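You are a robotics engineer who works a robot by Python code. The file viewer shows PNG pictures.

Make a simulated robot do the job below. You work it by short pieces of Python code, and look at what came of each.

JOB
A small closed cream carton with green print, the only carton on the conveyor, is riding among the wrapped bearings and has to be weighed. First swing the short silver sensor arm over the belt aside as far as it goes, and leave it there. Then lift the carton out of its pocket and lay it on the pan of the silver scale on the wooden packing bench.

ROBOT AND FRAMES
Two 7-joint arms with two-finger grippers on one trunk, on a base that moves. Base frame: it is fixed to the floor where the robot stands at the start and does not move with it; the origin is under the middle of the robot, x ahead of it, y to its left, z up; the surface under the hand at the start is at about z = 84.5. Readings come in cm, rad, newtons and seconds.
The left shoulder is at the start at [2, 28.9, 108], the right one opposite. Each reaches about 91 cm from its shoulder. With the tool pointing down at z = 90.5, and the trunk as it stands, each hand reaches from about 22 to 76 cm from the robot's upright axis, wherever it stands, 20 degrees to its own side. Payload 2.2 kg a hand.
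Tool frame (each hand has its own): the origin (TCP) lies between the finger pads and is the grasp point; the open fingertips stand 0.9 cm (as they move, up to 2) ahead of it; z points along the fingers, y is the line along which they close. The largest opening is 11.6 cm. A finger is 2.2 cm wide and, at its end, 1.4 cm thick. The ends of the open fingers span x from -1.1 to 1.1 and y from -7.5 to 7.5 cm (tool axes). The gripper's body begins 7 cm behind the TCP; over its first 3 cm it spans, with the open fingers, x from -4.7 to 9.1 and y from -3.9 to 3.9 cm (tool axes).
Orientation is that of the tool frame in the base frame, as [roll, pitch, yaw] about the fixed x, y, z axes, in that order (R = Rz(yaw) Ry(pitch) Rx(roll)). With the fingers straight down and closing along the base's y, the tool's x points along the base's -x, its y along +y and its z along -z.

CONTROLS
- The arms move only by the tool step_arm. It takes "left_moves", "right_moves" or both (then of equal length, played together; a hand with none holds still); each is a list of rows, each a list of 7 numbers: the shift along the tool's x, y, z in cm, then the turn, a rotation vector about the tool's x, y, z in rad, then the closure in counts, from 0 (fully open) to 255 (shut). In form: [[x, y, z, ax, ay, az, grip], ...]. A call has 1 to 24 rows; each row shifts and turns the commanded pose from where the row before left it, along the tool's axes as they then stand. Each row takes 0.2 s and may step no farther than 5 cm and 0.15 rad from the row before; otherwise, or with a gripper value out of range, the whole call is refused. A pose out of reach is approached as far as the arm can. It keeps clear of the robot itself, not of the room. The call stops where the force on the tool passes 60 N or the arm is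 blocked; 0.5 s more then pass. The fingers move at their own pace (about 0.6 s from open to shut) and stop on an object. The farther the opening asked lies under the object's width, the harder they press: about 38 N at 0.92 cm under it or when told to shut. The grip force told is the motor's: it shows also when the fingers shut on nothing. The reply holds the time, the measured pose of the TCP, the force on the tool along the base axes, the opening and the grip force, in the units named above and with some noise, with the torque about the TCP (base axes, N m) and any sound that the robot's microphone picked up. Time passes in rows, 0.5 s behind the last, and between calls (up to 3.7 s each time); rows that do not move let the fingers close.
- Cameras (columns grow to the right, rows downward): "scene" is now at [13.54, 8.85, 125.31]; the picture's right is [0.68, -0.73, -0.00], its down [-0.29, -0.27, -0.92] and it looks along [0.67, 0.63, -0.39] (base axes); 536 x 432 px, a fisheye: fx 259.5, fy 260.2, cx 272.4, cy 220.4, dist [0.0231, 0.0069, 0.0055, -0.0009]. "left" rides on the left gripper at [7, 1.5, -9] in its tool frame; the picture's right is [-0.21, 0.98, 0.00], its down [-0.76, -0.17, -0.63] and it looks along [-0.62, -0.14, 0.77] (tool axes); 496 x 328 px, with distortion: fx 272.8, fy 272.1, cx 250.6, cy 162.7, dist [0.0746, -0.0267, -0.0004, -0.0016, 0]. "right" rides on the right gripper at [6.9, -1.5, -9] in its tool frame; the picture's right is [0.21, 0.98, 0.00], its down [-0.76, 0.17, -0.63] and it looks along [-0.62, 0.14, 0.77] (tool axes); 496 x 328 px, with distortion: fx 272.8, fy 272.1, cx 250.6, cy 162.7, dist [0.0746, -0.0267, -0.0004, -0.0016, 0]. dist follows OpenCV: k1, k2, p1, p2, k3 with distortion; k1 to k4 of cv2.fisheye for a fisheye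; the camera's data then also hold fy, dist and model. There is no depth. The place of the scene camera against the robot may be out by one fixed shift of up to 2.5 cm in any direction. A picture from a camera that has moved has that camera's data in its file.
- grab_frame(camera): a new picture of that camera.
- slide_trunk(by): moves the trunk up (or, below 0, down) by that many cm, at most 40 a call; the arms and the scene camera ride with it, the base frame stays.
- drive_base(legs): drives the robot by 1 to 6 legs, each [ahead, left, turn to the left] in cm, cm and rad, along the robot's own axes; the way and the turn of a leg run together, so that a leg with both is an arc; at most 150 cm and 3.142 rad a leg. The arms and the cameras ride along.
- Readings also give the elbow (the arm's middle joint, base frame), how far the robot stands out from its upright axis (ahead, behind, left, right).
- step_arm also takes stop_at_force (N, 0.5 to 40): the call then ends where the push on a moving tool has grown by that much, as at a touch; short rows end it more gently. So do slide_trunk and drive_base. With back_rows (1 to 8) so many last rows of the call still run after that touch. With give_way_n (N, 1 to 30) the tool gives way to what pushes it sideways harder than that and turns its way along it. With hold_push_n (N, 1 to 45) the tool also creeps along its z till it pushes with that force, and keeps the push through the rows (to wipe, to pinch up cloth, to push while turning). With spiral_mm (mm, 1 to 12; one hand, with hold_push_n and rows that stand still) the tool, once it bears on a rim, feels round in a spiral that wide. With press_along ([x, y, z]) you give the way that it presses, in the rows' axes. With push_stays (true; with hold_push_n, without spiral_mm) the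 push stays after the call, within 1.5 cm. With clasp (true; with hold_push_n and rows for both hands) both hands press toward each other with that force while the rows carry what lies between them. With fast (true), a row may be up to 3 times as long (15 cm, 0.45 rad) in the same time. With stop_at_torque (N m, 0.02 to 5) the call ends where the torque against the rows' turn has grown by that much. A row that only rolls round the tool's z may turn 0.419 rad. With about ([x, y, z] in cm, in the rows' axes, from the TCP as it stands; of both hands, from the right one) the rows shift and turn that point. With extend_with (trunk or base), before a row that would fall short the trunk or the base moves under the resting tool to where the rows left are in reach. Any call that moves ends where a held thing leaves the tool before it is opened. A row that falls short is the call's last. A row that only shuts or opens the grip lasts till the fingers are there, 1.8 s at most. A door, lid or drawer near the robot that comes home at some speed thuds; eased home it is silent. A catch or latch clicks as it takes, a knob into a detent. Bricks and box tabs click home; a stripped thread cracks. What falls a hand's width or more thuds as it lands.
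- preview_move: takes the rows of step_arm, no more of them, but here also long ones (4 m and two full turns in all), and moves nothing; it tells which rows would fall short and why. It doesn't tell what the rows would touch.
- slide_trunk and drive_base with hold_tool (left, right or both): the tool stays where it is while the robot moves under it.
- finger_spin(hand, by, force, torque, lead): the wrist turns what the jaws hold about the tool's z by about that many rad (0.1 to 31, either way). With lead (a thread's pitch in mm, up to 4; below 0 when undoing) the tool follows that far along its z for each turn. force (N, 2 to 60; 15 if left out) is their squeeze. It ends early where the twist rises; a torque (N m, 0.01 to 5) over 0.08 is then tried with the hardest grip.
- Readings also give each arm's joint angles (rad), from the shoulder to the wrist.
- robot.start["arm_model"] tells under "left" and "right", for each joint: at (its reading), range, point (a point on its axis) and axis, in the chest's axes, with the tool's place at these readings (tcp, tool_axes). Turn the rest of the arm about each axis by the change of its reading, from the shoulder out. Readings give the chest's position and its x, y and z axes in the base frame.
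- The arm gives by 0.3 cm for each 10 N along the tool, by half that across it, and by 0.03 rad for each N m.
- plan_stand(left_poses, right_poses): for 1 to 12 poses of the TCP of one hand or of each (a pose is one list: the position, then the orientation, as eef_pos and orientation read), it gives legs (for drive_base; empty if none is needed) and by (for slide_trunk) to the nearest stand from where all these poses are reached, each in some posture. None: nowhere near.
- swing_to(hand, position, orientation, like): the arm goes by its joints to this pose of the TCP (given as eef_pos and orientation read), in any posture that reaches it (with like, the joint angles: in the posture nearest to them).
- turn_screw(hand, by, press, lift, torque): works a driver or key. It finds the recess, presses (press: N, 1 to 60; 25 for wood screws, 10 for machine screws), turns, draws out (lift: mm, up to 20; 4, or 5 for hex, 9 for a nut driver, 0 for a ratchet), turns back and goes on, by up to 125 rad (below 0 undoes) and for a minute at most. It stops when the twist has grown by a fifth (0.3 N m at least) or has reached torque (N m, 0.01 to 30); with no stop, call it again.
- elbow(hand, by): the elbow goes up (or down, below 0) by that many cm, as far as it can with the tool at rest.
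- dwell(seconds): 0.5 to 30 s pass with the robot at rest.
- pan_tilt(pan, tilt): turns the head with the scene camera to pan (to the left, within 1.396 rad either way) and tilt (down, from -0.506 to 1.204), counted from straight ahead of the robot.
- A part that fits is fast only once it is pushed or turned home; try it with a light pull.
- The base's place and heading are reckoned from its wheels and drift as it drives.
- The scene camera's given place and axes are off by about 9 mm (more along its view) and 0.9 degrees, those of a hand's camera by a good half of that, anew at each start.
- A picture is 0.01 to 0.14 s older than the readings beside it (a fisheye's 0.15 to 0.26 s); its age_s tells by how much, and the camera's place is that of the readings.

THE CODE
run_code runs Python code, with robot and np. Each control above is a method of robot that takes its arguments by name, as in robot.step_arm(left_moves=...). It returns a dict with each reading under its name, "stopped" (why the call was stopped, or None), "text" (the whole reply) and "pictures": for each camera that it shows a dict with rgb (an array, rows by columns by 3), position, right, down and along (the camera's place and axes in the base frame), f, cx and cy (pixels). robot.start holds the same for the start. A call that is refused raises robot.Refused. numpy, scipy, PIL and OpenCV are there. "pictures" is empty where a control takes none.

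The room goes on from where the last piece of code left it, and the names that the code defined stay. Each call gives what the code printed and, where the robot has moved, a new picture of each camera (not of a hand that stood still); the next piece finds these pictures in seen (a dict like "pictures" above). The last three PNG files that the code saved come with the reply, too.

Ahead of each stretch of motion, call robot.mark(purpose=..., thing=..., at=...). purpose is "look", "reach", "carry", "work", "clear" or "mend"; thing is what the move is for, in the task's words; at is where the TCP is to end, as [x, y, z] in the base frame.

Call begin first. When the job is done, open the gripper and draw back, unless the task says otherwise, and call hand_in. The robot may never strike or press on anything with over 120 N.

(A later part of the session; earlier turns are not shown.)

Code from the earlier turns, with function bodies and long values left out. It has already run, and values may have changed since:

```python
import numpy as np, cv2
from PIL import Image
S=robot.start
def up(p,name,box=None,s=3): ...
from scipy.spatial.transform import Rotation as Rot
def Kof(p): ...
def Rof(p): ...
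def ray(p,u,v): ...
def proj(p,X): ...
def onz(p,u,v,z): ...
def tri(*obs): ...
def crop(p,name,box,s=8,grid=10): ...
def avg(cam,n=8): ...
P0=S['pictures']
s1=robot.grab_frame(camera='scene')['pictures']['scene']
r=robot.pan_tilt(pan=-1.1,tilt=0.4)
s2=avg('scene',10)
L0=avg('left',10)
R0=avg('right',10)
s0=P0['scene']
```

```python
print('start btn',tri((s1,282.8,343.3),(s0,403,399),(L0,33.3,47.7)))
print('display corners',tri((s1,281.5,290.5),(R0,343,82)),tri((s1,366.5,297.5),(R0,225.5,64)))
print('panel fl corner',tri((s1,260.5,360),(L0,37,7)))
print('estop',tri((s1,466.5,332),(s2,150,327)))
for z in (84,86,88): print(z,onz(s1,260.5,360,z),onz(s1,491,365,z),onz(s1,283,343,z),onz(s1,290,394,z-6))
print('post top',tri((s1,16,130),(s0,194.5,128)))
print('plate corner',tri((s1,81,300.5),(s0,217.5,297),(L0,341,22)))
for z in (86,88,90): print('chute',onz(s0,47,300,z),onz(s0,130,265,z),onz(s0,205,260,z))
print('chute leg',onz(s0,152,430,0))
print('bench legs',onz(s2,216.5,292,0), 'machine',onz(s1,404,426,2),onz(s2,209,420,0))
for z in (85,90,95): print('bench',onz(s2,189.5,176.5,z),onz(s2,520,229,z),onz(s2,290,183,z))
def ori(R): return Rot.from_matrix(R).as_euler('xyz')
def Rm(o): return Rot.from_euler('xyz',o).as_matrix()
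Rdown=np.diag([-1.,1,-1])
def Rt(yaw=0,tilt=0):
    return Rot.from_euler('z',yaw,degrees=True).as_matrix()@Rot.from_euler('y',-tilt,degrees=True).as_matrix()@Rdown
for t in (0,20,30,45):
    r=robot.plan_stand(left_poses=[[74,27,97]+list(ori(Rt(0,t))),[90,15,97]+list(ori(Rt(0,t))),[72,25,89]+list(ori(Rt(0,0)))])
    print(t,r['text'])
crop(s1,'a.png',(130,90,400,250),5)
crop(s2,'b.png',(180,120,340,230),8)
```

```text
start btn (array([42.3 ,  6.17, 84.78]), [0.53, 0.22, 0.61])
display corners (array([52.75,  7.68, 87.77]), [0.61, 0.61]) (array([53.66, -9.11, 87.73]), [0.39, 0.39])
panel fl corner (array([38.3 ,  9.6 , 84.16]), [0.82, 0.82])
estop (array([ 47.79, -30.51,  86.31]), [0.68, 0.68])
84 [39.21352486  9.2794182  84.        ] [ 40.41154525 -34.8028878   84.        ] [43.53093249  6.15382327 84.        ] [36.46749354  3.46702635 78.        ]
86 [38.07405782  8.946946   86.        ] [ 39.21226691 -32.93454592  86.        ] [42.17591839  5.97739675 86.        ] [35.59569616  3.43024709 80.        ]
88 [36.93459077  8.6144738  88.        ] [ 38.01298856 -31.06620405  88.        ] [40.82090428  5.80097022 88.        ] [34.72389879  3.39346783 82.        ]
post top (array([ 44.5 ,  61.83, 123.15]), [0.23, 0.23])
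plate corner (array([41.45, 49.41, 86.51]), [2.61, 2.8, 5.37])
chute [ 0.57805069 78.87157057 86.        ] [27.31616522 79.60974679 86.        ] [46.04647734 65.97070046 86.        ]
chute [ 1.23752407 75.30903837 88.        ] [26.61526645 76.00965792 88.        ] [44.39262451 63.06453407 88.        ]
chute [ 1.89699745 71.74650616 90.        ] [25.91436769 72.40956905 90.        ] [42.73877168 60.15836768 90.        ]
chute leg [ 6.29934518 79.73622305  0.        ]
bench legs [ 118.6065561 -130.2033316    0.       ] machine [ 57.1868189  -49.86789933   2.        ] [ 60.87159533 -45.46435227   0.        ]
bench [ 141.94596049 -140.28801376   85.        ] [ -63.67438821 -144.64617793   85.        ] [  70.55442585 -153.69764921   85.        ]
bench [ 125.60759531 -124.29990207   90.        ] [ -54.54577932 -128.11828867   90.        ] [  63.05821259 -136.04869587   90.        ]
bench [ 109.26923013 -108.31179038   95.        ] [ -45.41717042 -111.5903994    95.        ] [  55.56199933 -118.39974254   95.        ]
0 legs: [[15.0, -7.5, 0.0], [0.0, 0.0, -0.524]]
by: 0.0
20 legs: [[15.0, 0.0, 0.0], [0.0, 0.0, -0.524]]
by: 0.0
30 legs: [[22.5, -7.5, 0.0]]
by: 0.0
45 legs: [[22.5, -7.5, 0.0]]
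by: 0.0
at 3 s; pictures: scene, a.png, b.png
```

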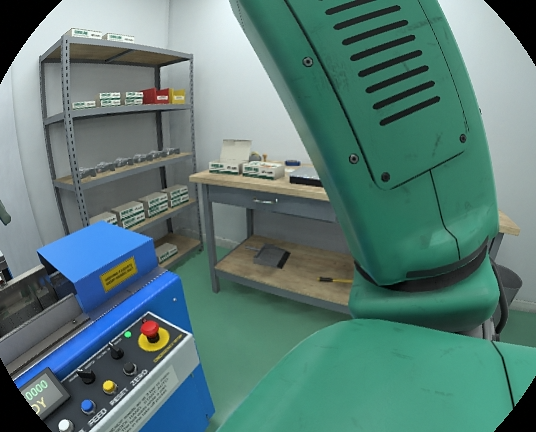

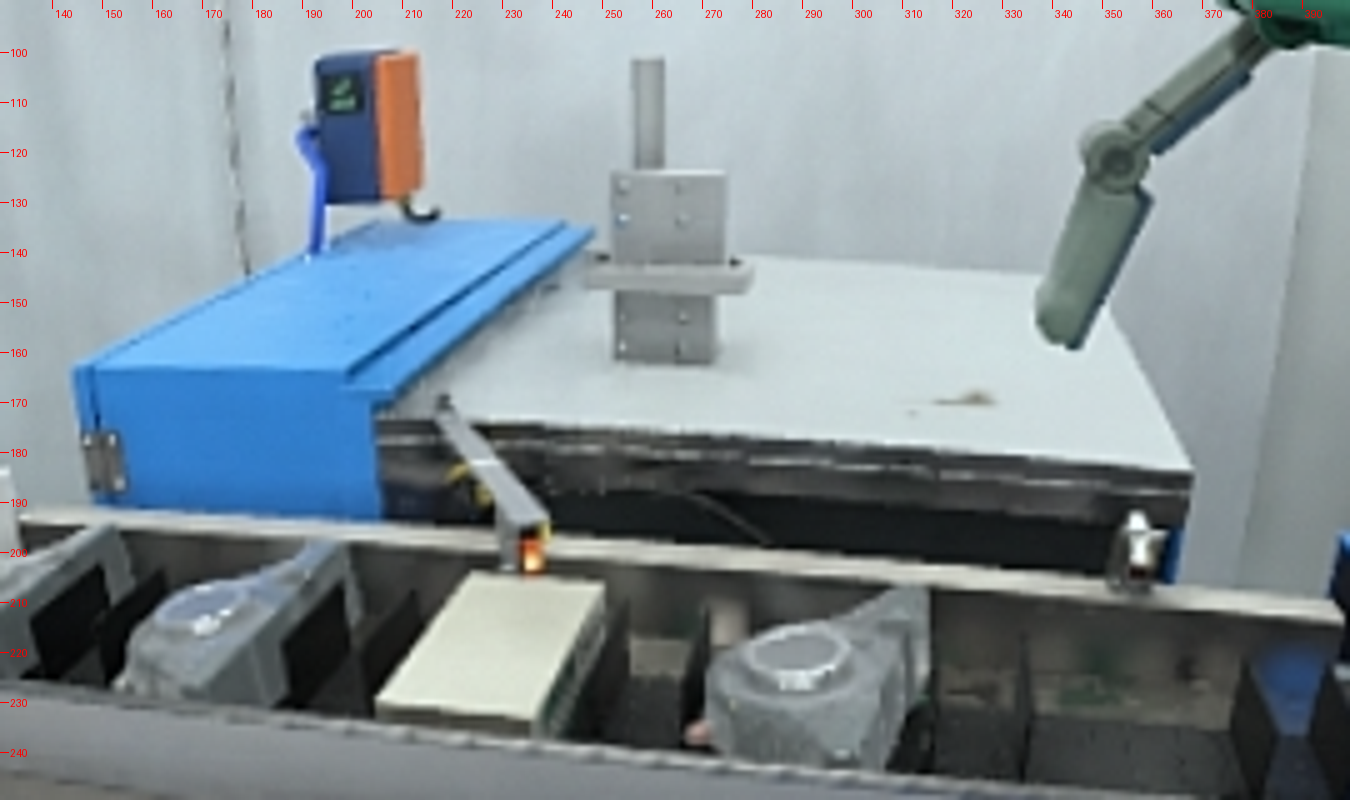

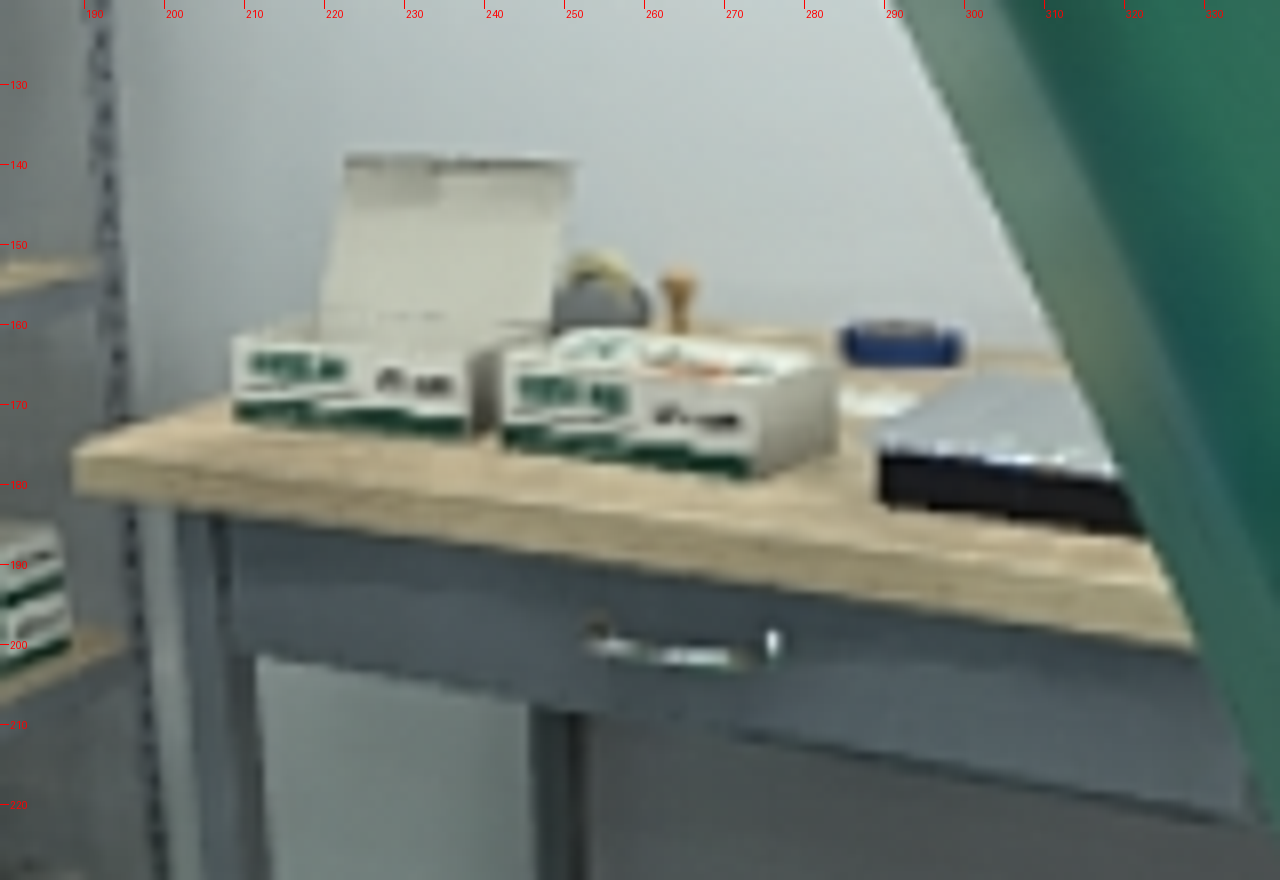

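```python
robot.mark(purpose='look',thing='gap between the robot and the conveyor',at=S['left_eef_pos'])
r=robot.pan_tilt(pan=0.2,tilt=1.15)
s3=avg('scene',6); up(s3,'a.png',None,2.5); print(s3['position'])
print('white corner',tri((s1,367.5,183.5),(R0,174.3,268.7)))
print('blue lip',tri((s1,208,168),(s0,363,202),(L0,305.5,284)))
for v in (300,340,380,420,431): print(v,onz(s3,272,v,0),onz(s3,272,v,30),onz(s3,272,v,80))
```

```text
[ 13.05   1.94 118.62]
white corner (array([ 90.08, -11.92,  97.82]), [0.74, 0.74])
blue lip (array([ 86.4 ,  37.77, 100.18]), [0.87, 0.56, 0.47])
300 [44.38777462  8.4224233   0.        ] [36.46218671  6.78296369 30.        ] [23.25287351  4.05053101 80.        ]
340 [26.03945815  4.69283396  0.        ] [22.75431446  3.99661899 30.        ] [17.27907498  2.83626073 80.        ]
380 [8.52425515 1.13508364 0.        ] [ 9.66885425  1.33865379 30.        ] [11.57651942  1.67793736 80.        ]
420 [-8.85178757 -2.39206153  0.        ] [-3.31264048 -1.29644658 30.        ] [ 5.91927132  0.52957835 80.        ]
431 [-13.68512416  -3.37279181   0.        ] [-6.92358543 -2.02914188 30.        ] [ 4.3456458   0.21027466 80.        ]
at 5 s; pictures: scene, a.png
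```

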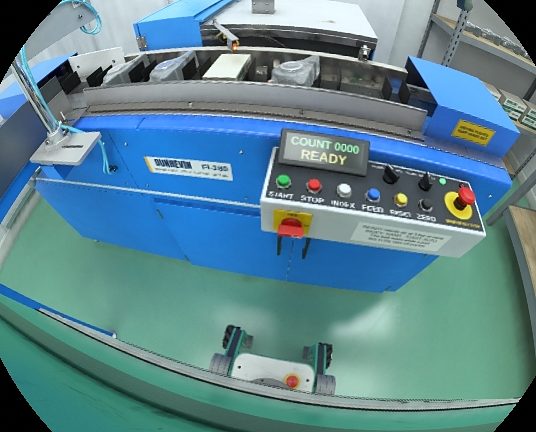

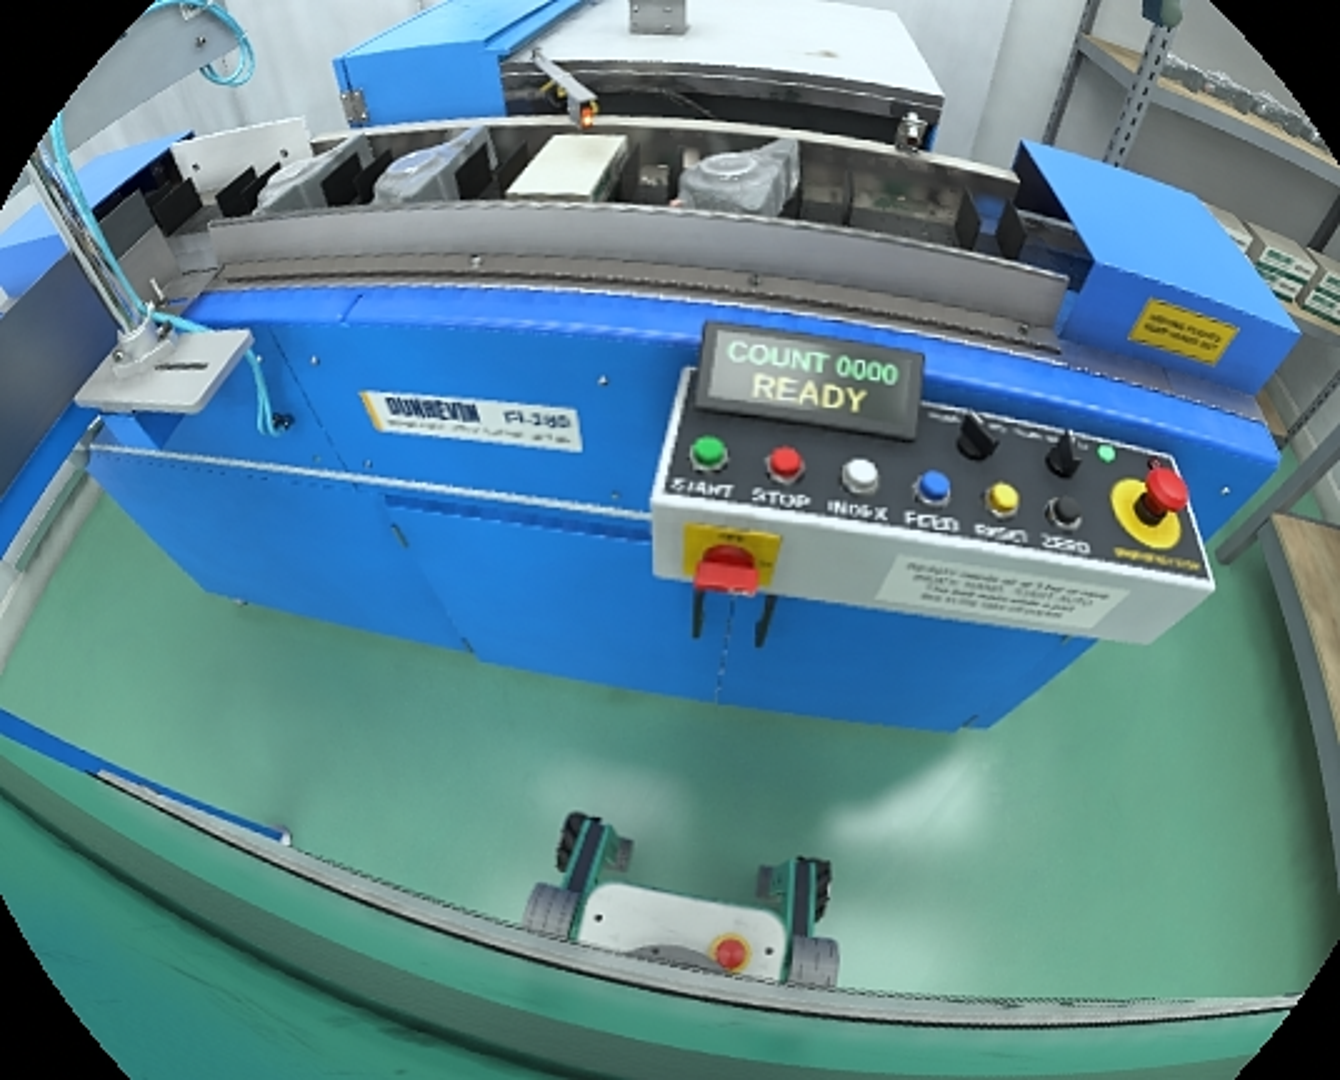

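```python
print('wheels',onz(s3,230,324.5,6),onz(s3,328,343.5,6),onz(s3,212,362,10),onz(s3,335,383,10))
print('cab',tri((s3,383,292),(s1,394,428)),onz(s3,287,282,3),onz(s3,190,264,3))
print('label',tri((s3,145,157),(s1,144.5,300),(L0,292.5,43)))
crop(s3,'a.png',(180,0,300,100),10)
crop(s1,'b.png',(170,230,420,370),6)
crop(s3,'c.png',(170,80,420,220),6)
```

```text
wheels [28.04704364 23.5290201   6.        ] [ 27.90748472 -19.09487251   6.        ] [10.39648513 26.06651604 10.        ] [ 11.58744335 -23.61875592  10.        ]
cab (array([ 55.48, -43.63,   4.42]), [0.29, 0.29]) [53.49440721  3.12708126  3.        ] [52.30467218 51.49989605  3.        ]
label (array([50.57, 42.17, 78.04]), [0.39, 0.4, 0.21])
at 5 s; pictures: a.png, b.png, c.png
```

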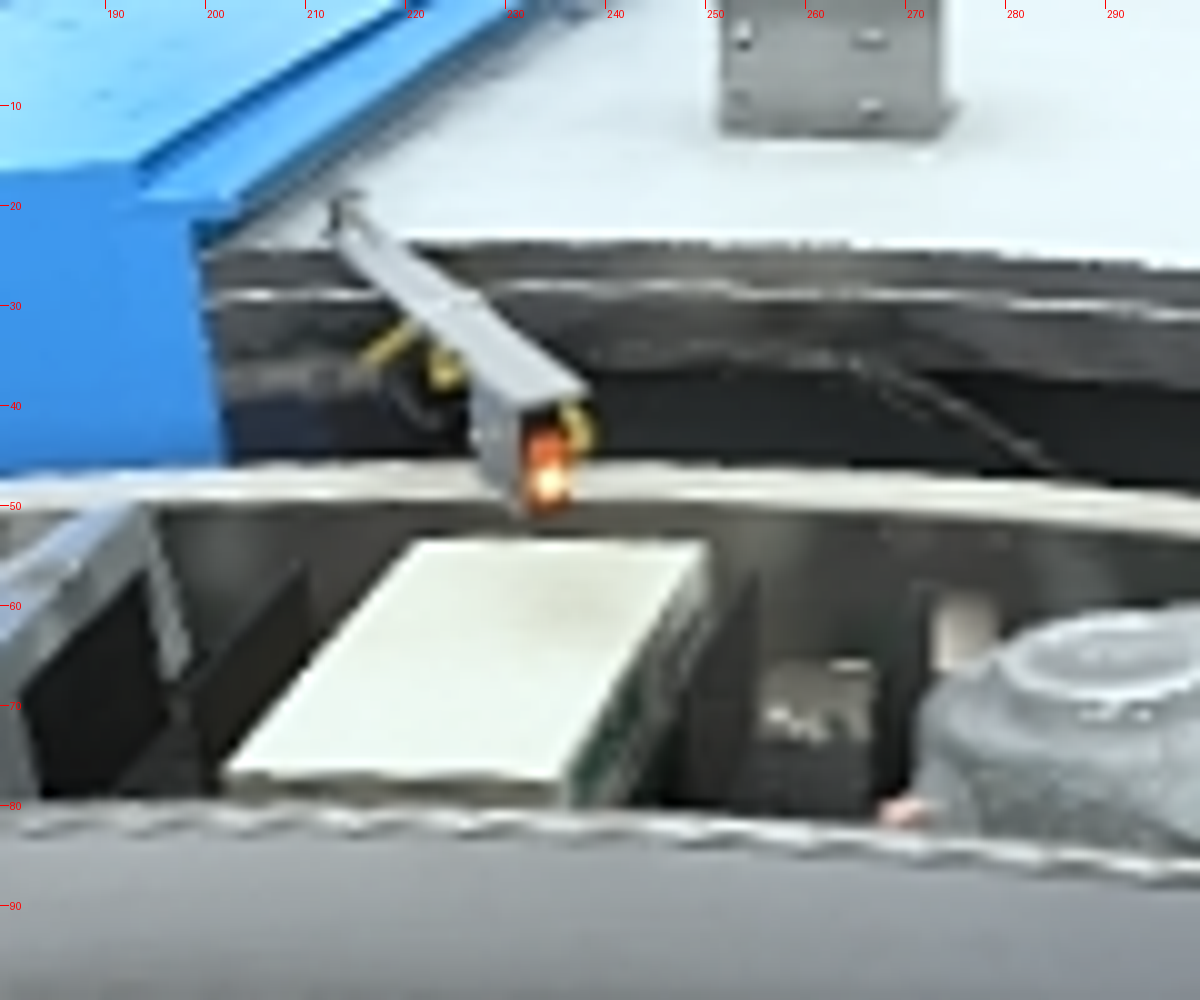

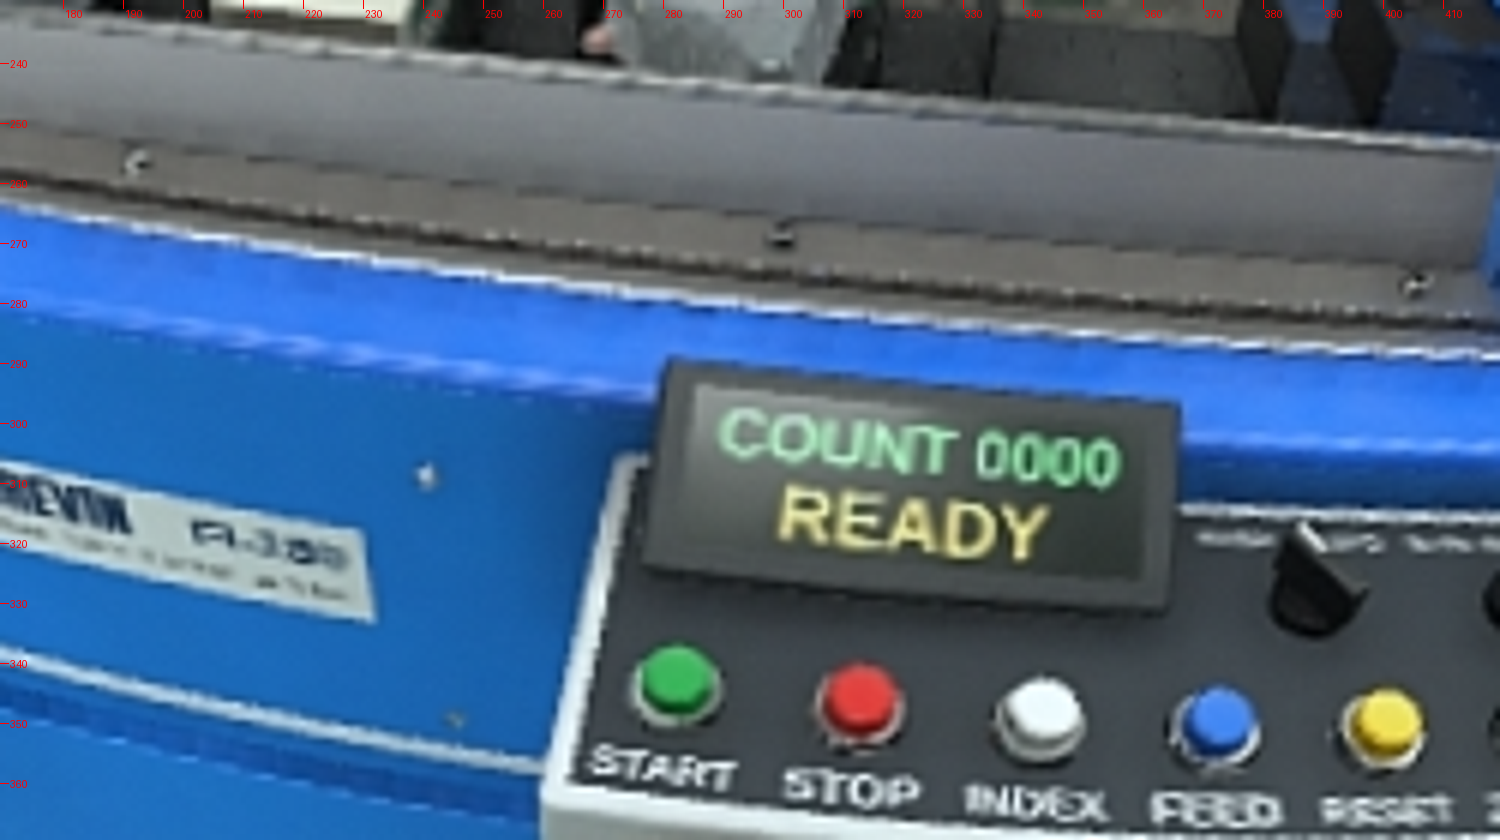

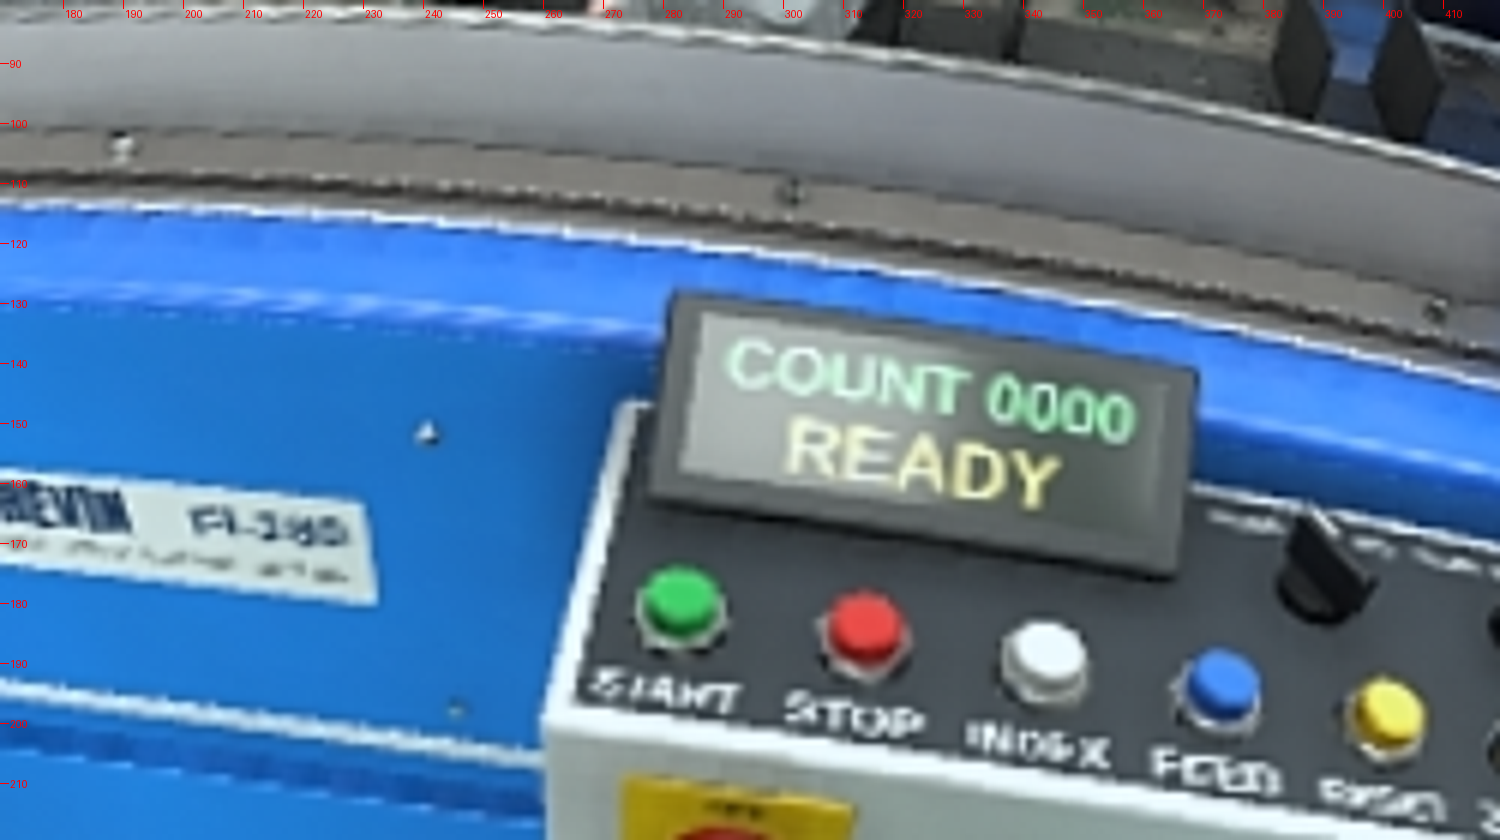

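```python
from scipy.optimize import least_squares
V={'s0':(s0,'s',0),'s1':(s1,'s',0),'s3':(s3,'s',0),'L0':(L0,'l',0),'R0':(R0,'r',0)}
HEAD={0:0.}; POS={0:np.zeros(3)}
O={'nl':dict(s1=(204.5,229.5),s0=(353.5,264),L0=(233,172),s3=(201.5,76.7)),
'nr':dict(s1=(235.5,233.5),s0=(385,275),L0=(188,181),s3=(235.7,77.3)),
'fl':dict(s1=(223.7,203.8),s0=(374.5,241.5),L0=(253.5,226),s3=(220.8,53.4)),
'fr':dict(s1=(250.5,206.2),s0=(401,250),R0=(351.3,232.3),s3=(250.3,53.7)),
'tipL':dict(s1=(232.7,194.5),s0=(389,236),L0=(212.5,235.5),s3=(231,40.2)),
'tipR':dict(s1=(239.5,193.2),s0=(396.3,236),L0=(205.7,241),s3=(238.4,38.5)),
'tie':dict(s1=(226.5,182),s0=(384,221),L0=(248.5,259.5),s3=(224.3,29.7)),
'piv':dict(s1=(218.3,170.3),s0=(374.6,206.3),s3=(214,20.5)),
'sc1':dict(s1=(192.3,256.5),s0=(336,286.3),L0=(232.7,128.3),R0=(448.3,144.3),s3=(189.7,103.7)),
'sc2':dict(s1=(299.7,268.6),s3=(301,111.3),R0=(302.7,122)),
'sc3':dict(s1=(405.4,276.8),s3=(408.8,131),R0=(149,98.5)),
'sc4':dict(s1=(240.5,308.8),s3=(240.7,151.7),R0=(380.2,71.5),L0=(144,86.5),s0=(368.8,351.7)),
'brg':dict(s1=(288.7,219.7),s0=(437.5,274),L0=(145,221.2),R0=(305.5,202.4),s3=(290.5,65.3)),
'start':dict(s1=(282.3,342),s3=(283,179),L0=(33,47),s0=(402.7,398.8)),
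'dl':dict(s1=(280.7,288.8),s3=(281.5,127.7),R0=(343.5,82),L0=(84,118.5)),
'dr':dict(s1=(366.2,296.7),s3=(369.2,141),R0=(225.2,64)),
'lab':dict(s1=(229.6,317.8),s3=(230,163.3),L0=(166,74.3),R0=(385.5,66)),
'wc':dict(s1=(367.7,183.3),R0=(174,268.4)),
'lip':dict(s1=(208,168),s0=(363,202),L0=(305.5,284),s3=(203,19.6)),
}
def corr(p,c,x,st=0,B=None):
    q=dict(p); R=Rof(p); i={'s':0,'l':6,'r':12}[c]
    R2=R@Rot.from_rotvec(x[i+3:i+6]).as_matrix(); pos=np.array(p['position'])+R@x[i:i+3]
    if c=='s': pos=pos+Rot.from_euler('z',HEAD[st]).apply(x[18:21])
    if B is not None:
        Q=Rot.from_euler('z',B[2]).as_matrix(); pos=Q@(pos-POS[st])+POS[st]+[B[0],B[1],0]; R2=Q@R2
    q['position']=pos;q['right'],q['down'],q['along']=R2.T
    return q
sig=np.array([.5,.5,.8,.009,.009,.009]+[.3,.3,.4,.005,.005,.005]*2+[1.,1.,1.])
def BA(O,V,ref=0,extra=None):
    names=list(O); X0=np.array([tri(*[(V[v][0],)+tuple(uv) for v,uv in O[n].items()])[0] for n in names])
    sts=sorted({v[2] for v in V.values()}-{ref}); nb=3*len(sts)
    def cams(x): return {k:corr(p,c,x,st,None if st==ref else x[21+3*sts.index(st):24+3*sts.index(st)]) for k,(p,c,st) in V.items()}
    def f(x):
        C=cams(x); X=x[21+nb:].reshape(-1,3); res=[x[:21]/sig,x[21:21+nb]/np.tile([.5,.5,.01],len(sts))]
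        for n,Xi in zip(names,X):
            for v,uv in O[n].items(): res.append((proj(C[v],Xi)[0]-uv)/.5)
        if extra: res.append(np.array(extra(dict(zip(names,X)))))
        return np.concatenate(res)
    s=least_squares(f,np.r_[np.zeros(21+nb),X0.ravel()],loss='soft_l1',x_scale='jac')
    C=cams(s.x); X=dict(zip(names,s.x[21+nb:].reshape(-1,3)))
    print(s.x[:21+nb].round(3))
    for n in names: print(n,X[n].round(2),{v:round(float(np.linalg.norm(proj(C[v],X[n])[0]-uv)),1) for v,uv in O[n].items()})
    return s.x,C,X
np.set_printoptions(suppress=True,precision=2,linewidth=160)
ex=lambda X:[(X['sc1'][2]-X['sc2'][2])/.05,(X['sc3'][2]-X['sc2'][2])/.05]+[(X[a][2]-X['nl'][2])/.05 for a in('nr','fl','fr')]+[(X[a][2]-X['tipL'][2])/.08 for a in('tipR','tie')]+[(X['piv'][2]-X['tipL'][2]-.4)/.3]
cal,C,X=BA(O,V,0,ex)
```

```text
[ 1.05  0.2  -0.4   0.    0.01 -0.    0.    0.15  0.02  0.   -0.   -0.01 -0.02 -0.06 -0.09  0.01  0.    0.01 -0.53  0.84 -1.71]
nl [65.57 28.94 89.82] {'s1': 0.5, 's0': 0.3, 'L0': 0.1, 's3': 0.1}
nr [65.98 20.68 89.81] {'s1': 0.8, 's0': 0.2, 'L0': 0.2, 's3': 0.6}
fl [80.66 29.47 89.83] {'s1': 0.6, 's0': 0.3, 'L0': 0.2, 's3': 0.3}
fr [81.08 21.24 89.83] {'s1': 0.3, 's0': 0.1, 'R0': 0.5, 's3': 0.3}
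tipL [73.45 23.69 96.38] {'s1': 0.2, 's0': 0.4, 'L0': 0.2, 's3': 0.4}
tipR [74.67 22.14 96.39] {'s1': 0.2, 's0': 0.2, 'L0': 0.2, 's3': 0.1}
tie [81.83 28.28 96.43] {'s1': 0.5, 's0': 0.5, 'L0': 0.1, 's3': 0.5}
piv [90.85 34.71 96.86] {'s1': 0.4, 's0': 0.1, 's3': 0.5}
sc1 [59.61 30.15 85.73] {'s1': 0.3, 's0': 0.7, 'L0': 0.7, 'R0': 0.2, 's3': 0.1}
sc2 [60.55  4.53 85.72] {'s1': 0.4, 's3': 0.6, 'R0': 0.6}
sc3 [ 61.54 -20.02  85.71] {'s1': 0.5, 's3': 0.8, 'R0': 0.3}
sc4 [51.94 15.95 79.45] {'s1': 0.4, 's3': 0.4, 'R0': 0.3, 'L0': 0.3, 's0': 0.2}
brg [74.17  9.06 90.31] {'s1': 0.2, 's0': 0.2, 'L0': 0.2, 'R0': 0.4, 's3': 0.4}
start [42.22  5.36 83.57] {'s1': 0.4, 's3': 0.1, 'L0': 0.1, 's0': 0.3}
dl [52.67  7.71 86.47] {'s1': 1.0, 's3': 0.9, 'R0': 1.0, 'L0': 0.7}
dr [53.62 -9.58 86.23] {'s1': 0.9, 's3': 0.6, 'R0': 0.8}
lab [52.01 18.85 75.27] {'s1': 0.8, 's3': 0.3, 'L0': 0.2, 'R0': 1.1}
wc [ 90.59 -12.74  96.51] {'s1': 0.1, 'R0': 0.1}
lip [90.2  38.01 97.68] {'s1': 0.3, 's0': 2.0, 'L0': 0.5, 's3': 0.3}
at 5 s; pictures: none, as the robot has not moved
```

```python
from scipy.spatial.transform import Slerp
def rows_from(p,R,poses,grips):
    rows=[];p=np.array(p,float)
    for (q,Q),g in zip(poses,grips):
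        rows.append([float(a) for a in np.r_[R.T@(np.array(q)-p),Rot.from_matrix(R.T@Q).as_rotvec()]]+[int(round(g))]);p=np.array(q,float);R=Q
    return rows
piv=np.array([90.85,34.7])
def push_pose(a,rad=18,off=2.1,z=96):
    t=np.radians(a);u=np.array([np.cos(t),np.sin(t)]);n=np.array([-np.sin(t),np.cos(t)])
    return np.r_[piv+rad*u-off*n,z],Rt(a+90-360,0)
Q=Rot.from_euler('z',-0.3).as_matrix();b=np.array([12.5,-0.9,0])
ps=[push_pose(215,off=4),push_pose(230),push_pose(250),push_pose(270),push_pose(280),(np.array([73.3,25.1,88]),Rt(2))]
ps=[(Q.T@(p-b),Q.T@R) for p,R in ps]
print(robot.preview_move(left_moves=rows_from(r['left_eef_pos'],Rm(r['left_orientation']),ps,[255]*6))['text'])
```

```text
every row is in reach
at 5 s; pictures: scene
```

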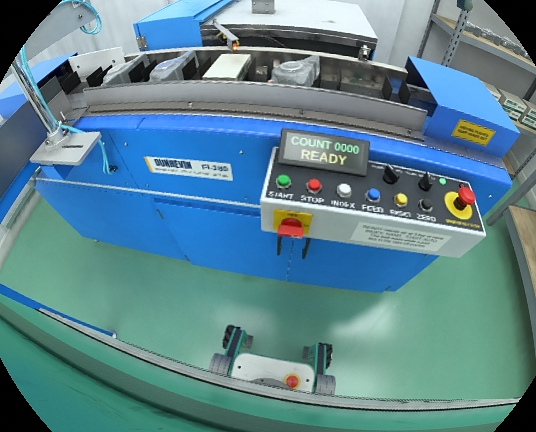

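```python
robot.mark(purpose='reach',thing='short silver sensor arm',at=[64.7,21.7,116])
r=robot.drive_base(legs=[[12.5,1,-0.3]]); print(r['text'])
r=robot.pan_tilt(pan=0.65,tilt=0.5)
s4=avg('scene');L1=avg('left')
up(s4,'a.png',None,2.5);up(L1,'b.png',None,3)
print(proj(L1,[X['piv'],X['tipL']]),proj(s4,[X['piv'],X['tipL']]))
```

```text
t: 7.0
left_eef_pos: [64.77, 21.74, 115.91]
left_orientation: [-3.14, -0.002, 2.842]
left_ft_force: [0.5, -1.1, -0.7]
left_moment: [-0.03, -0.02, 0.02]
left_opening: 11.45
left_gripper_force: 0.0
left_joint angles: [2.969, -0.089, -0.305, 1.714, 0.143, -1.292, -0.328]
left_elbow: [31.08, 21.26, 143.23]
right_eef_pos: [55.27, -21.72, 116.09]
right_orientation: [-3.139, -0.002, 2.844]
right_ft_force: [-0.2, 0.0, 0.5]
right_moment: [0.03, -0.02, -0.01]
right_opening: 11.42
right_gripper_force: 0.0
right_joint angles: [2.798, -0.117, 0.473, 1.419, -0.059, -1.363, 0.494]
right_elbow: [21.79, -27.77, 140.82]
trunk travel left (down, up): [-22.3, 26.7]
robot x, y, heading: [12.34, -0.91, -0.298]
stands out: [52.0, 31.4, 44.5, 35.1]
chest position: [12.95, -0.88, 107.88]
chest axes: [[0.9557, -0.2944, -0.0028], [0.2944, 0.9557, -0.0013], [0.003, 0.0004, 1.0]]
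head pan, tilt: [0.201, 0.998]
[[435.49 166.78]
 [304.2   97.83]] [[240.9  186.73]
 [250.96 222.18]]
at 8 s; pictures: scene, right, left, a.png, b.png
```

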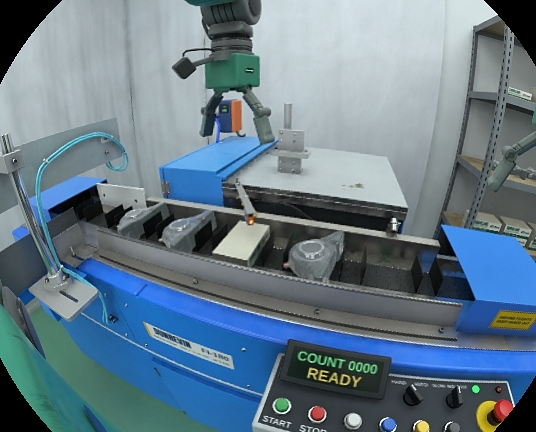

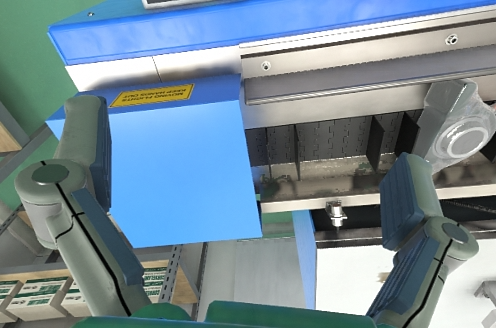

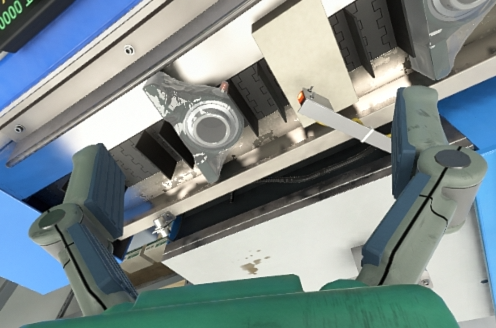

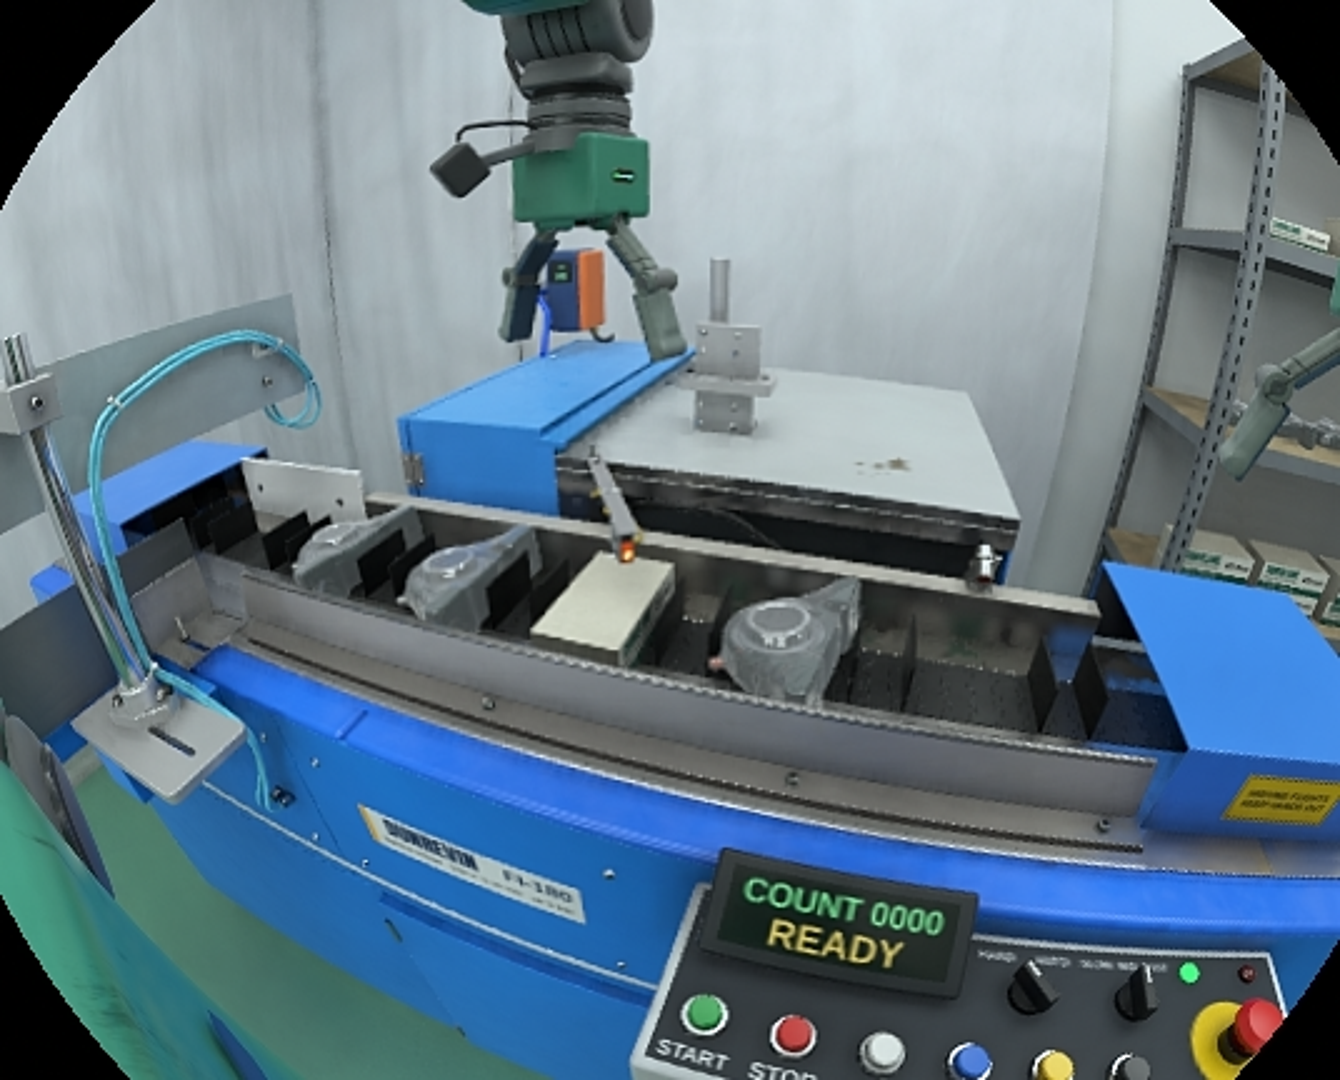

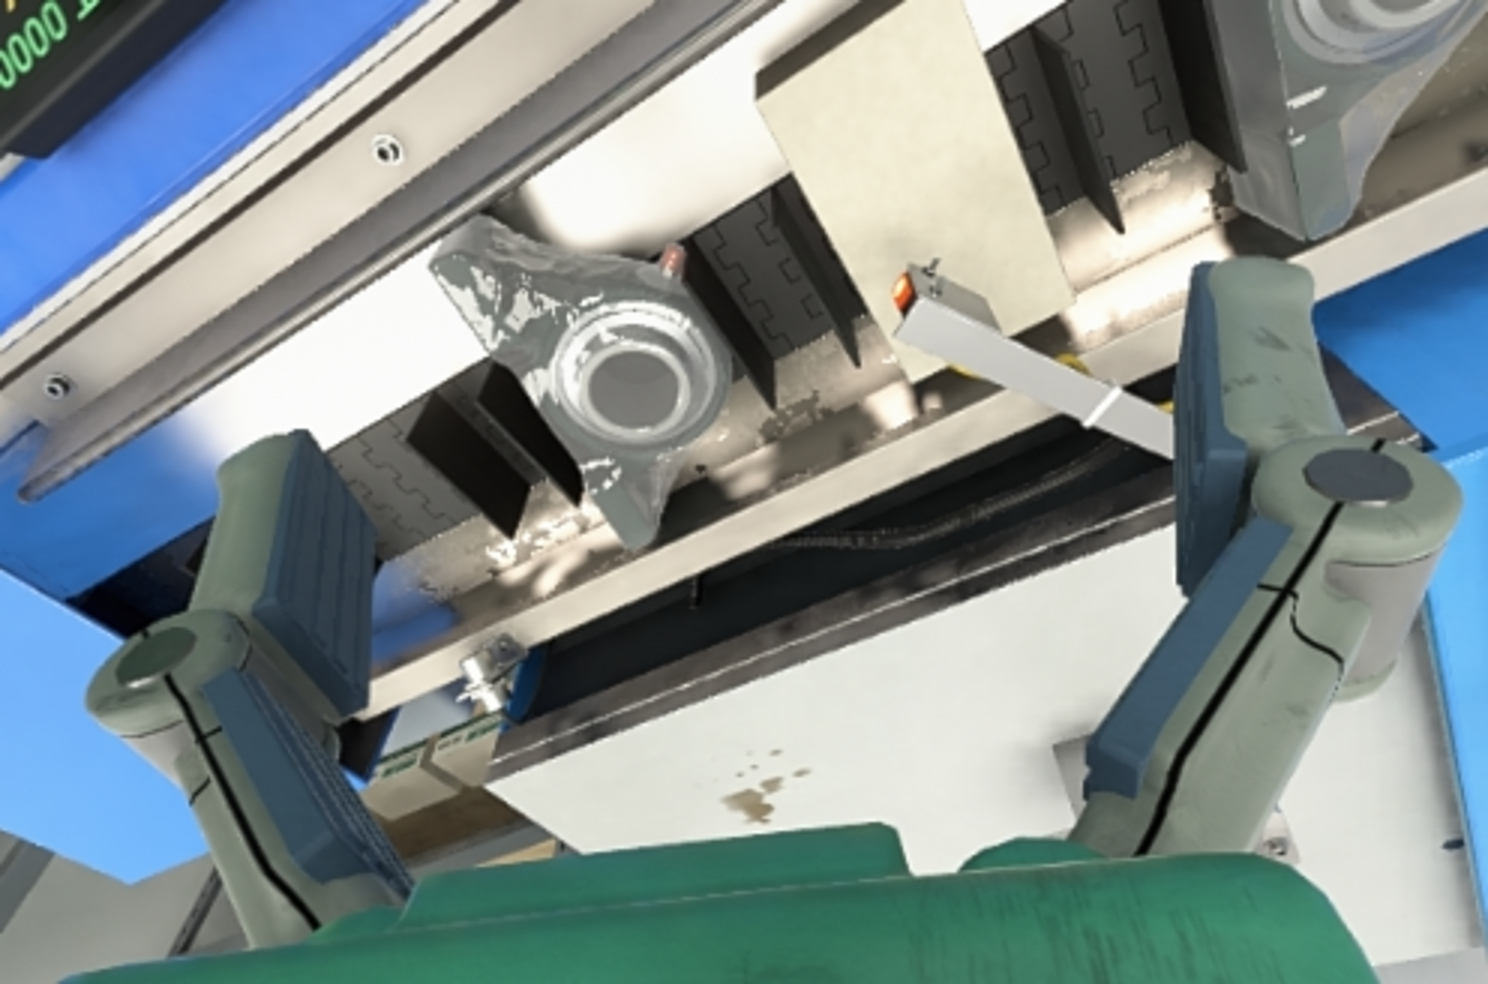

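```python
R1=avg('right')
crop(L1,'a.png',(240,0,400,160),8)
crop(s4,'b.png',(190,170,300,290),10)
def hcam(p,R,base=L1):
    q=dict(base);q['position']=np.array(p)+R@[7,1.5,-9]
    q['right']=R@[-0.2126,0.9771,0];q['down']=R@[-0.757,-0.165,-0.632];q['along']=R@[-0.617,-0.135,0.775];return q
for p,y in (([70,27,108],-25),([71,28,106],-30),([72,28,104],-30),([71,28,106],-20)):
    print(p,y,proj(hcam(p,Rt(y)),[X['piv'],X['tipL'],X['fl']]).ravel())
```

```text
[70, 27, 108] -25 [440.71 183.44 244.6  118.65 328.1  105.93]
[71, 28, 106] -30 [456.59 184.7  231.75 130.86 325.58 107.86]
[72, 28, 104] -30 [466.95 195.13 220.6  137.07 324.25 110.92]
[71, 28, 106] -20 [419.47 207.26 221.53 127.21 312.08 118.52]
at 8 s; pictures: a.png, b.png
```

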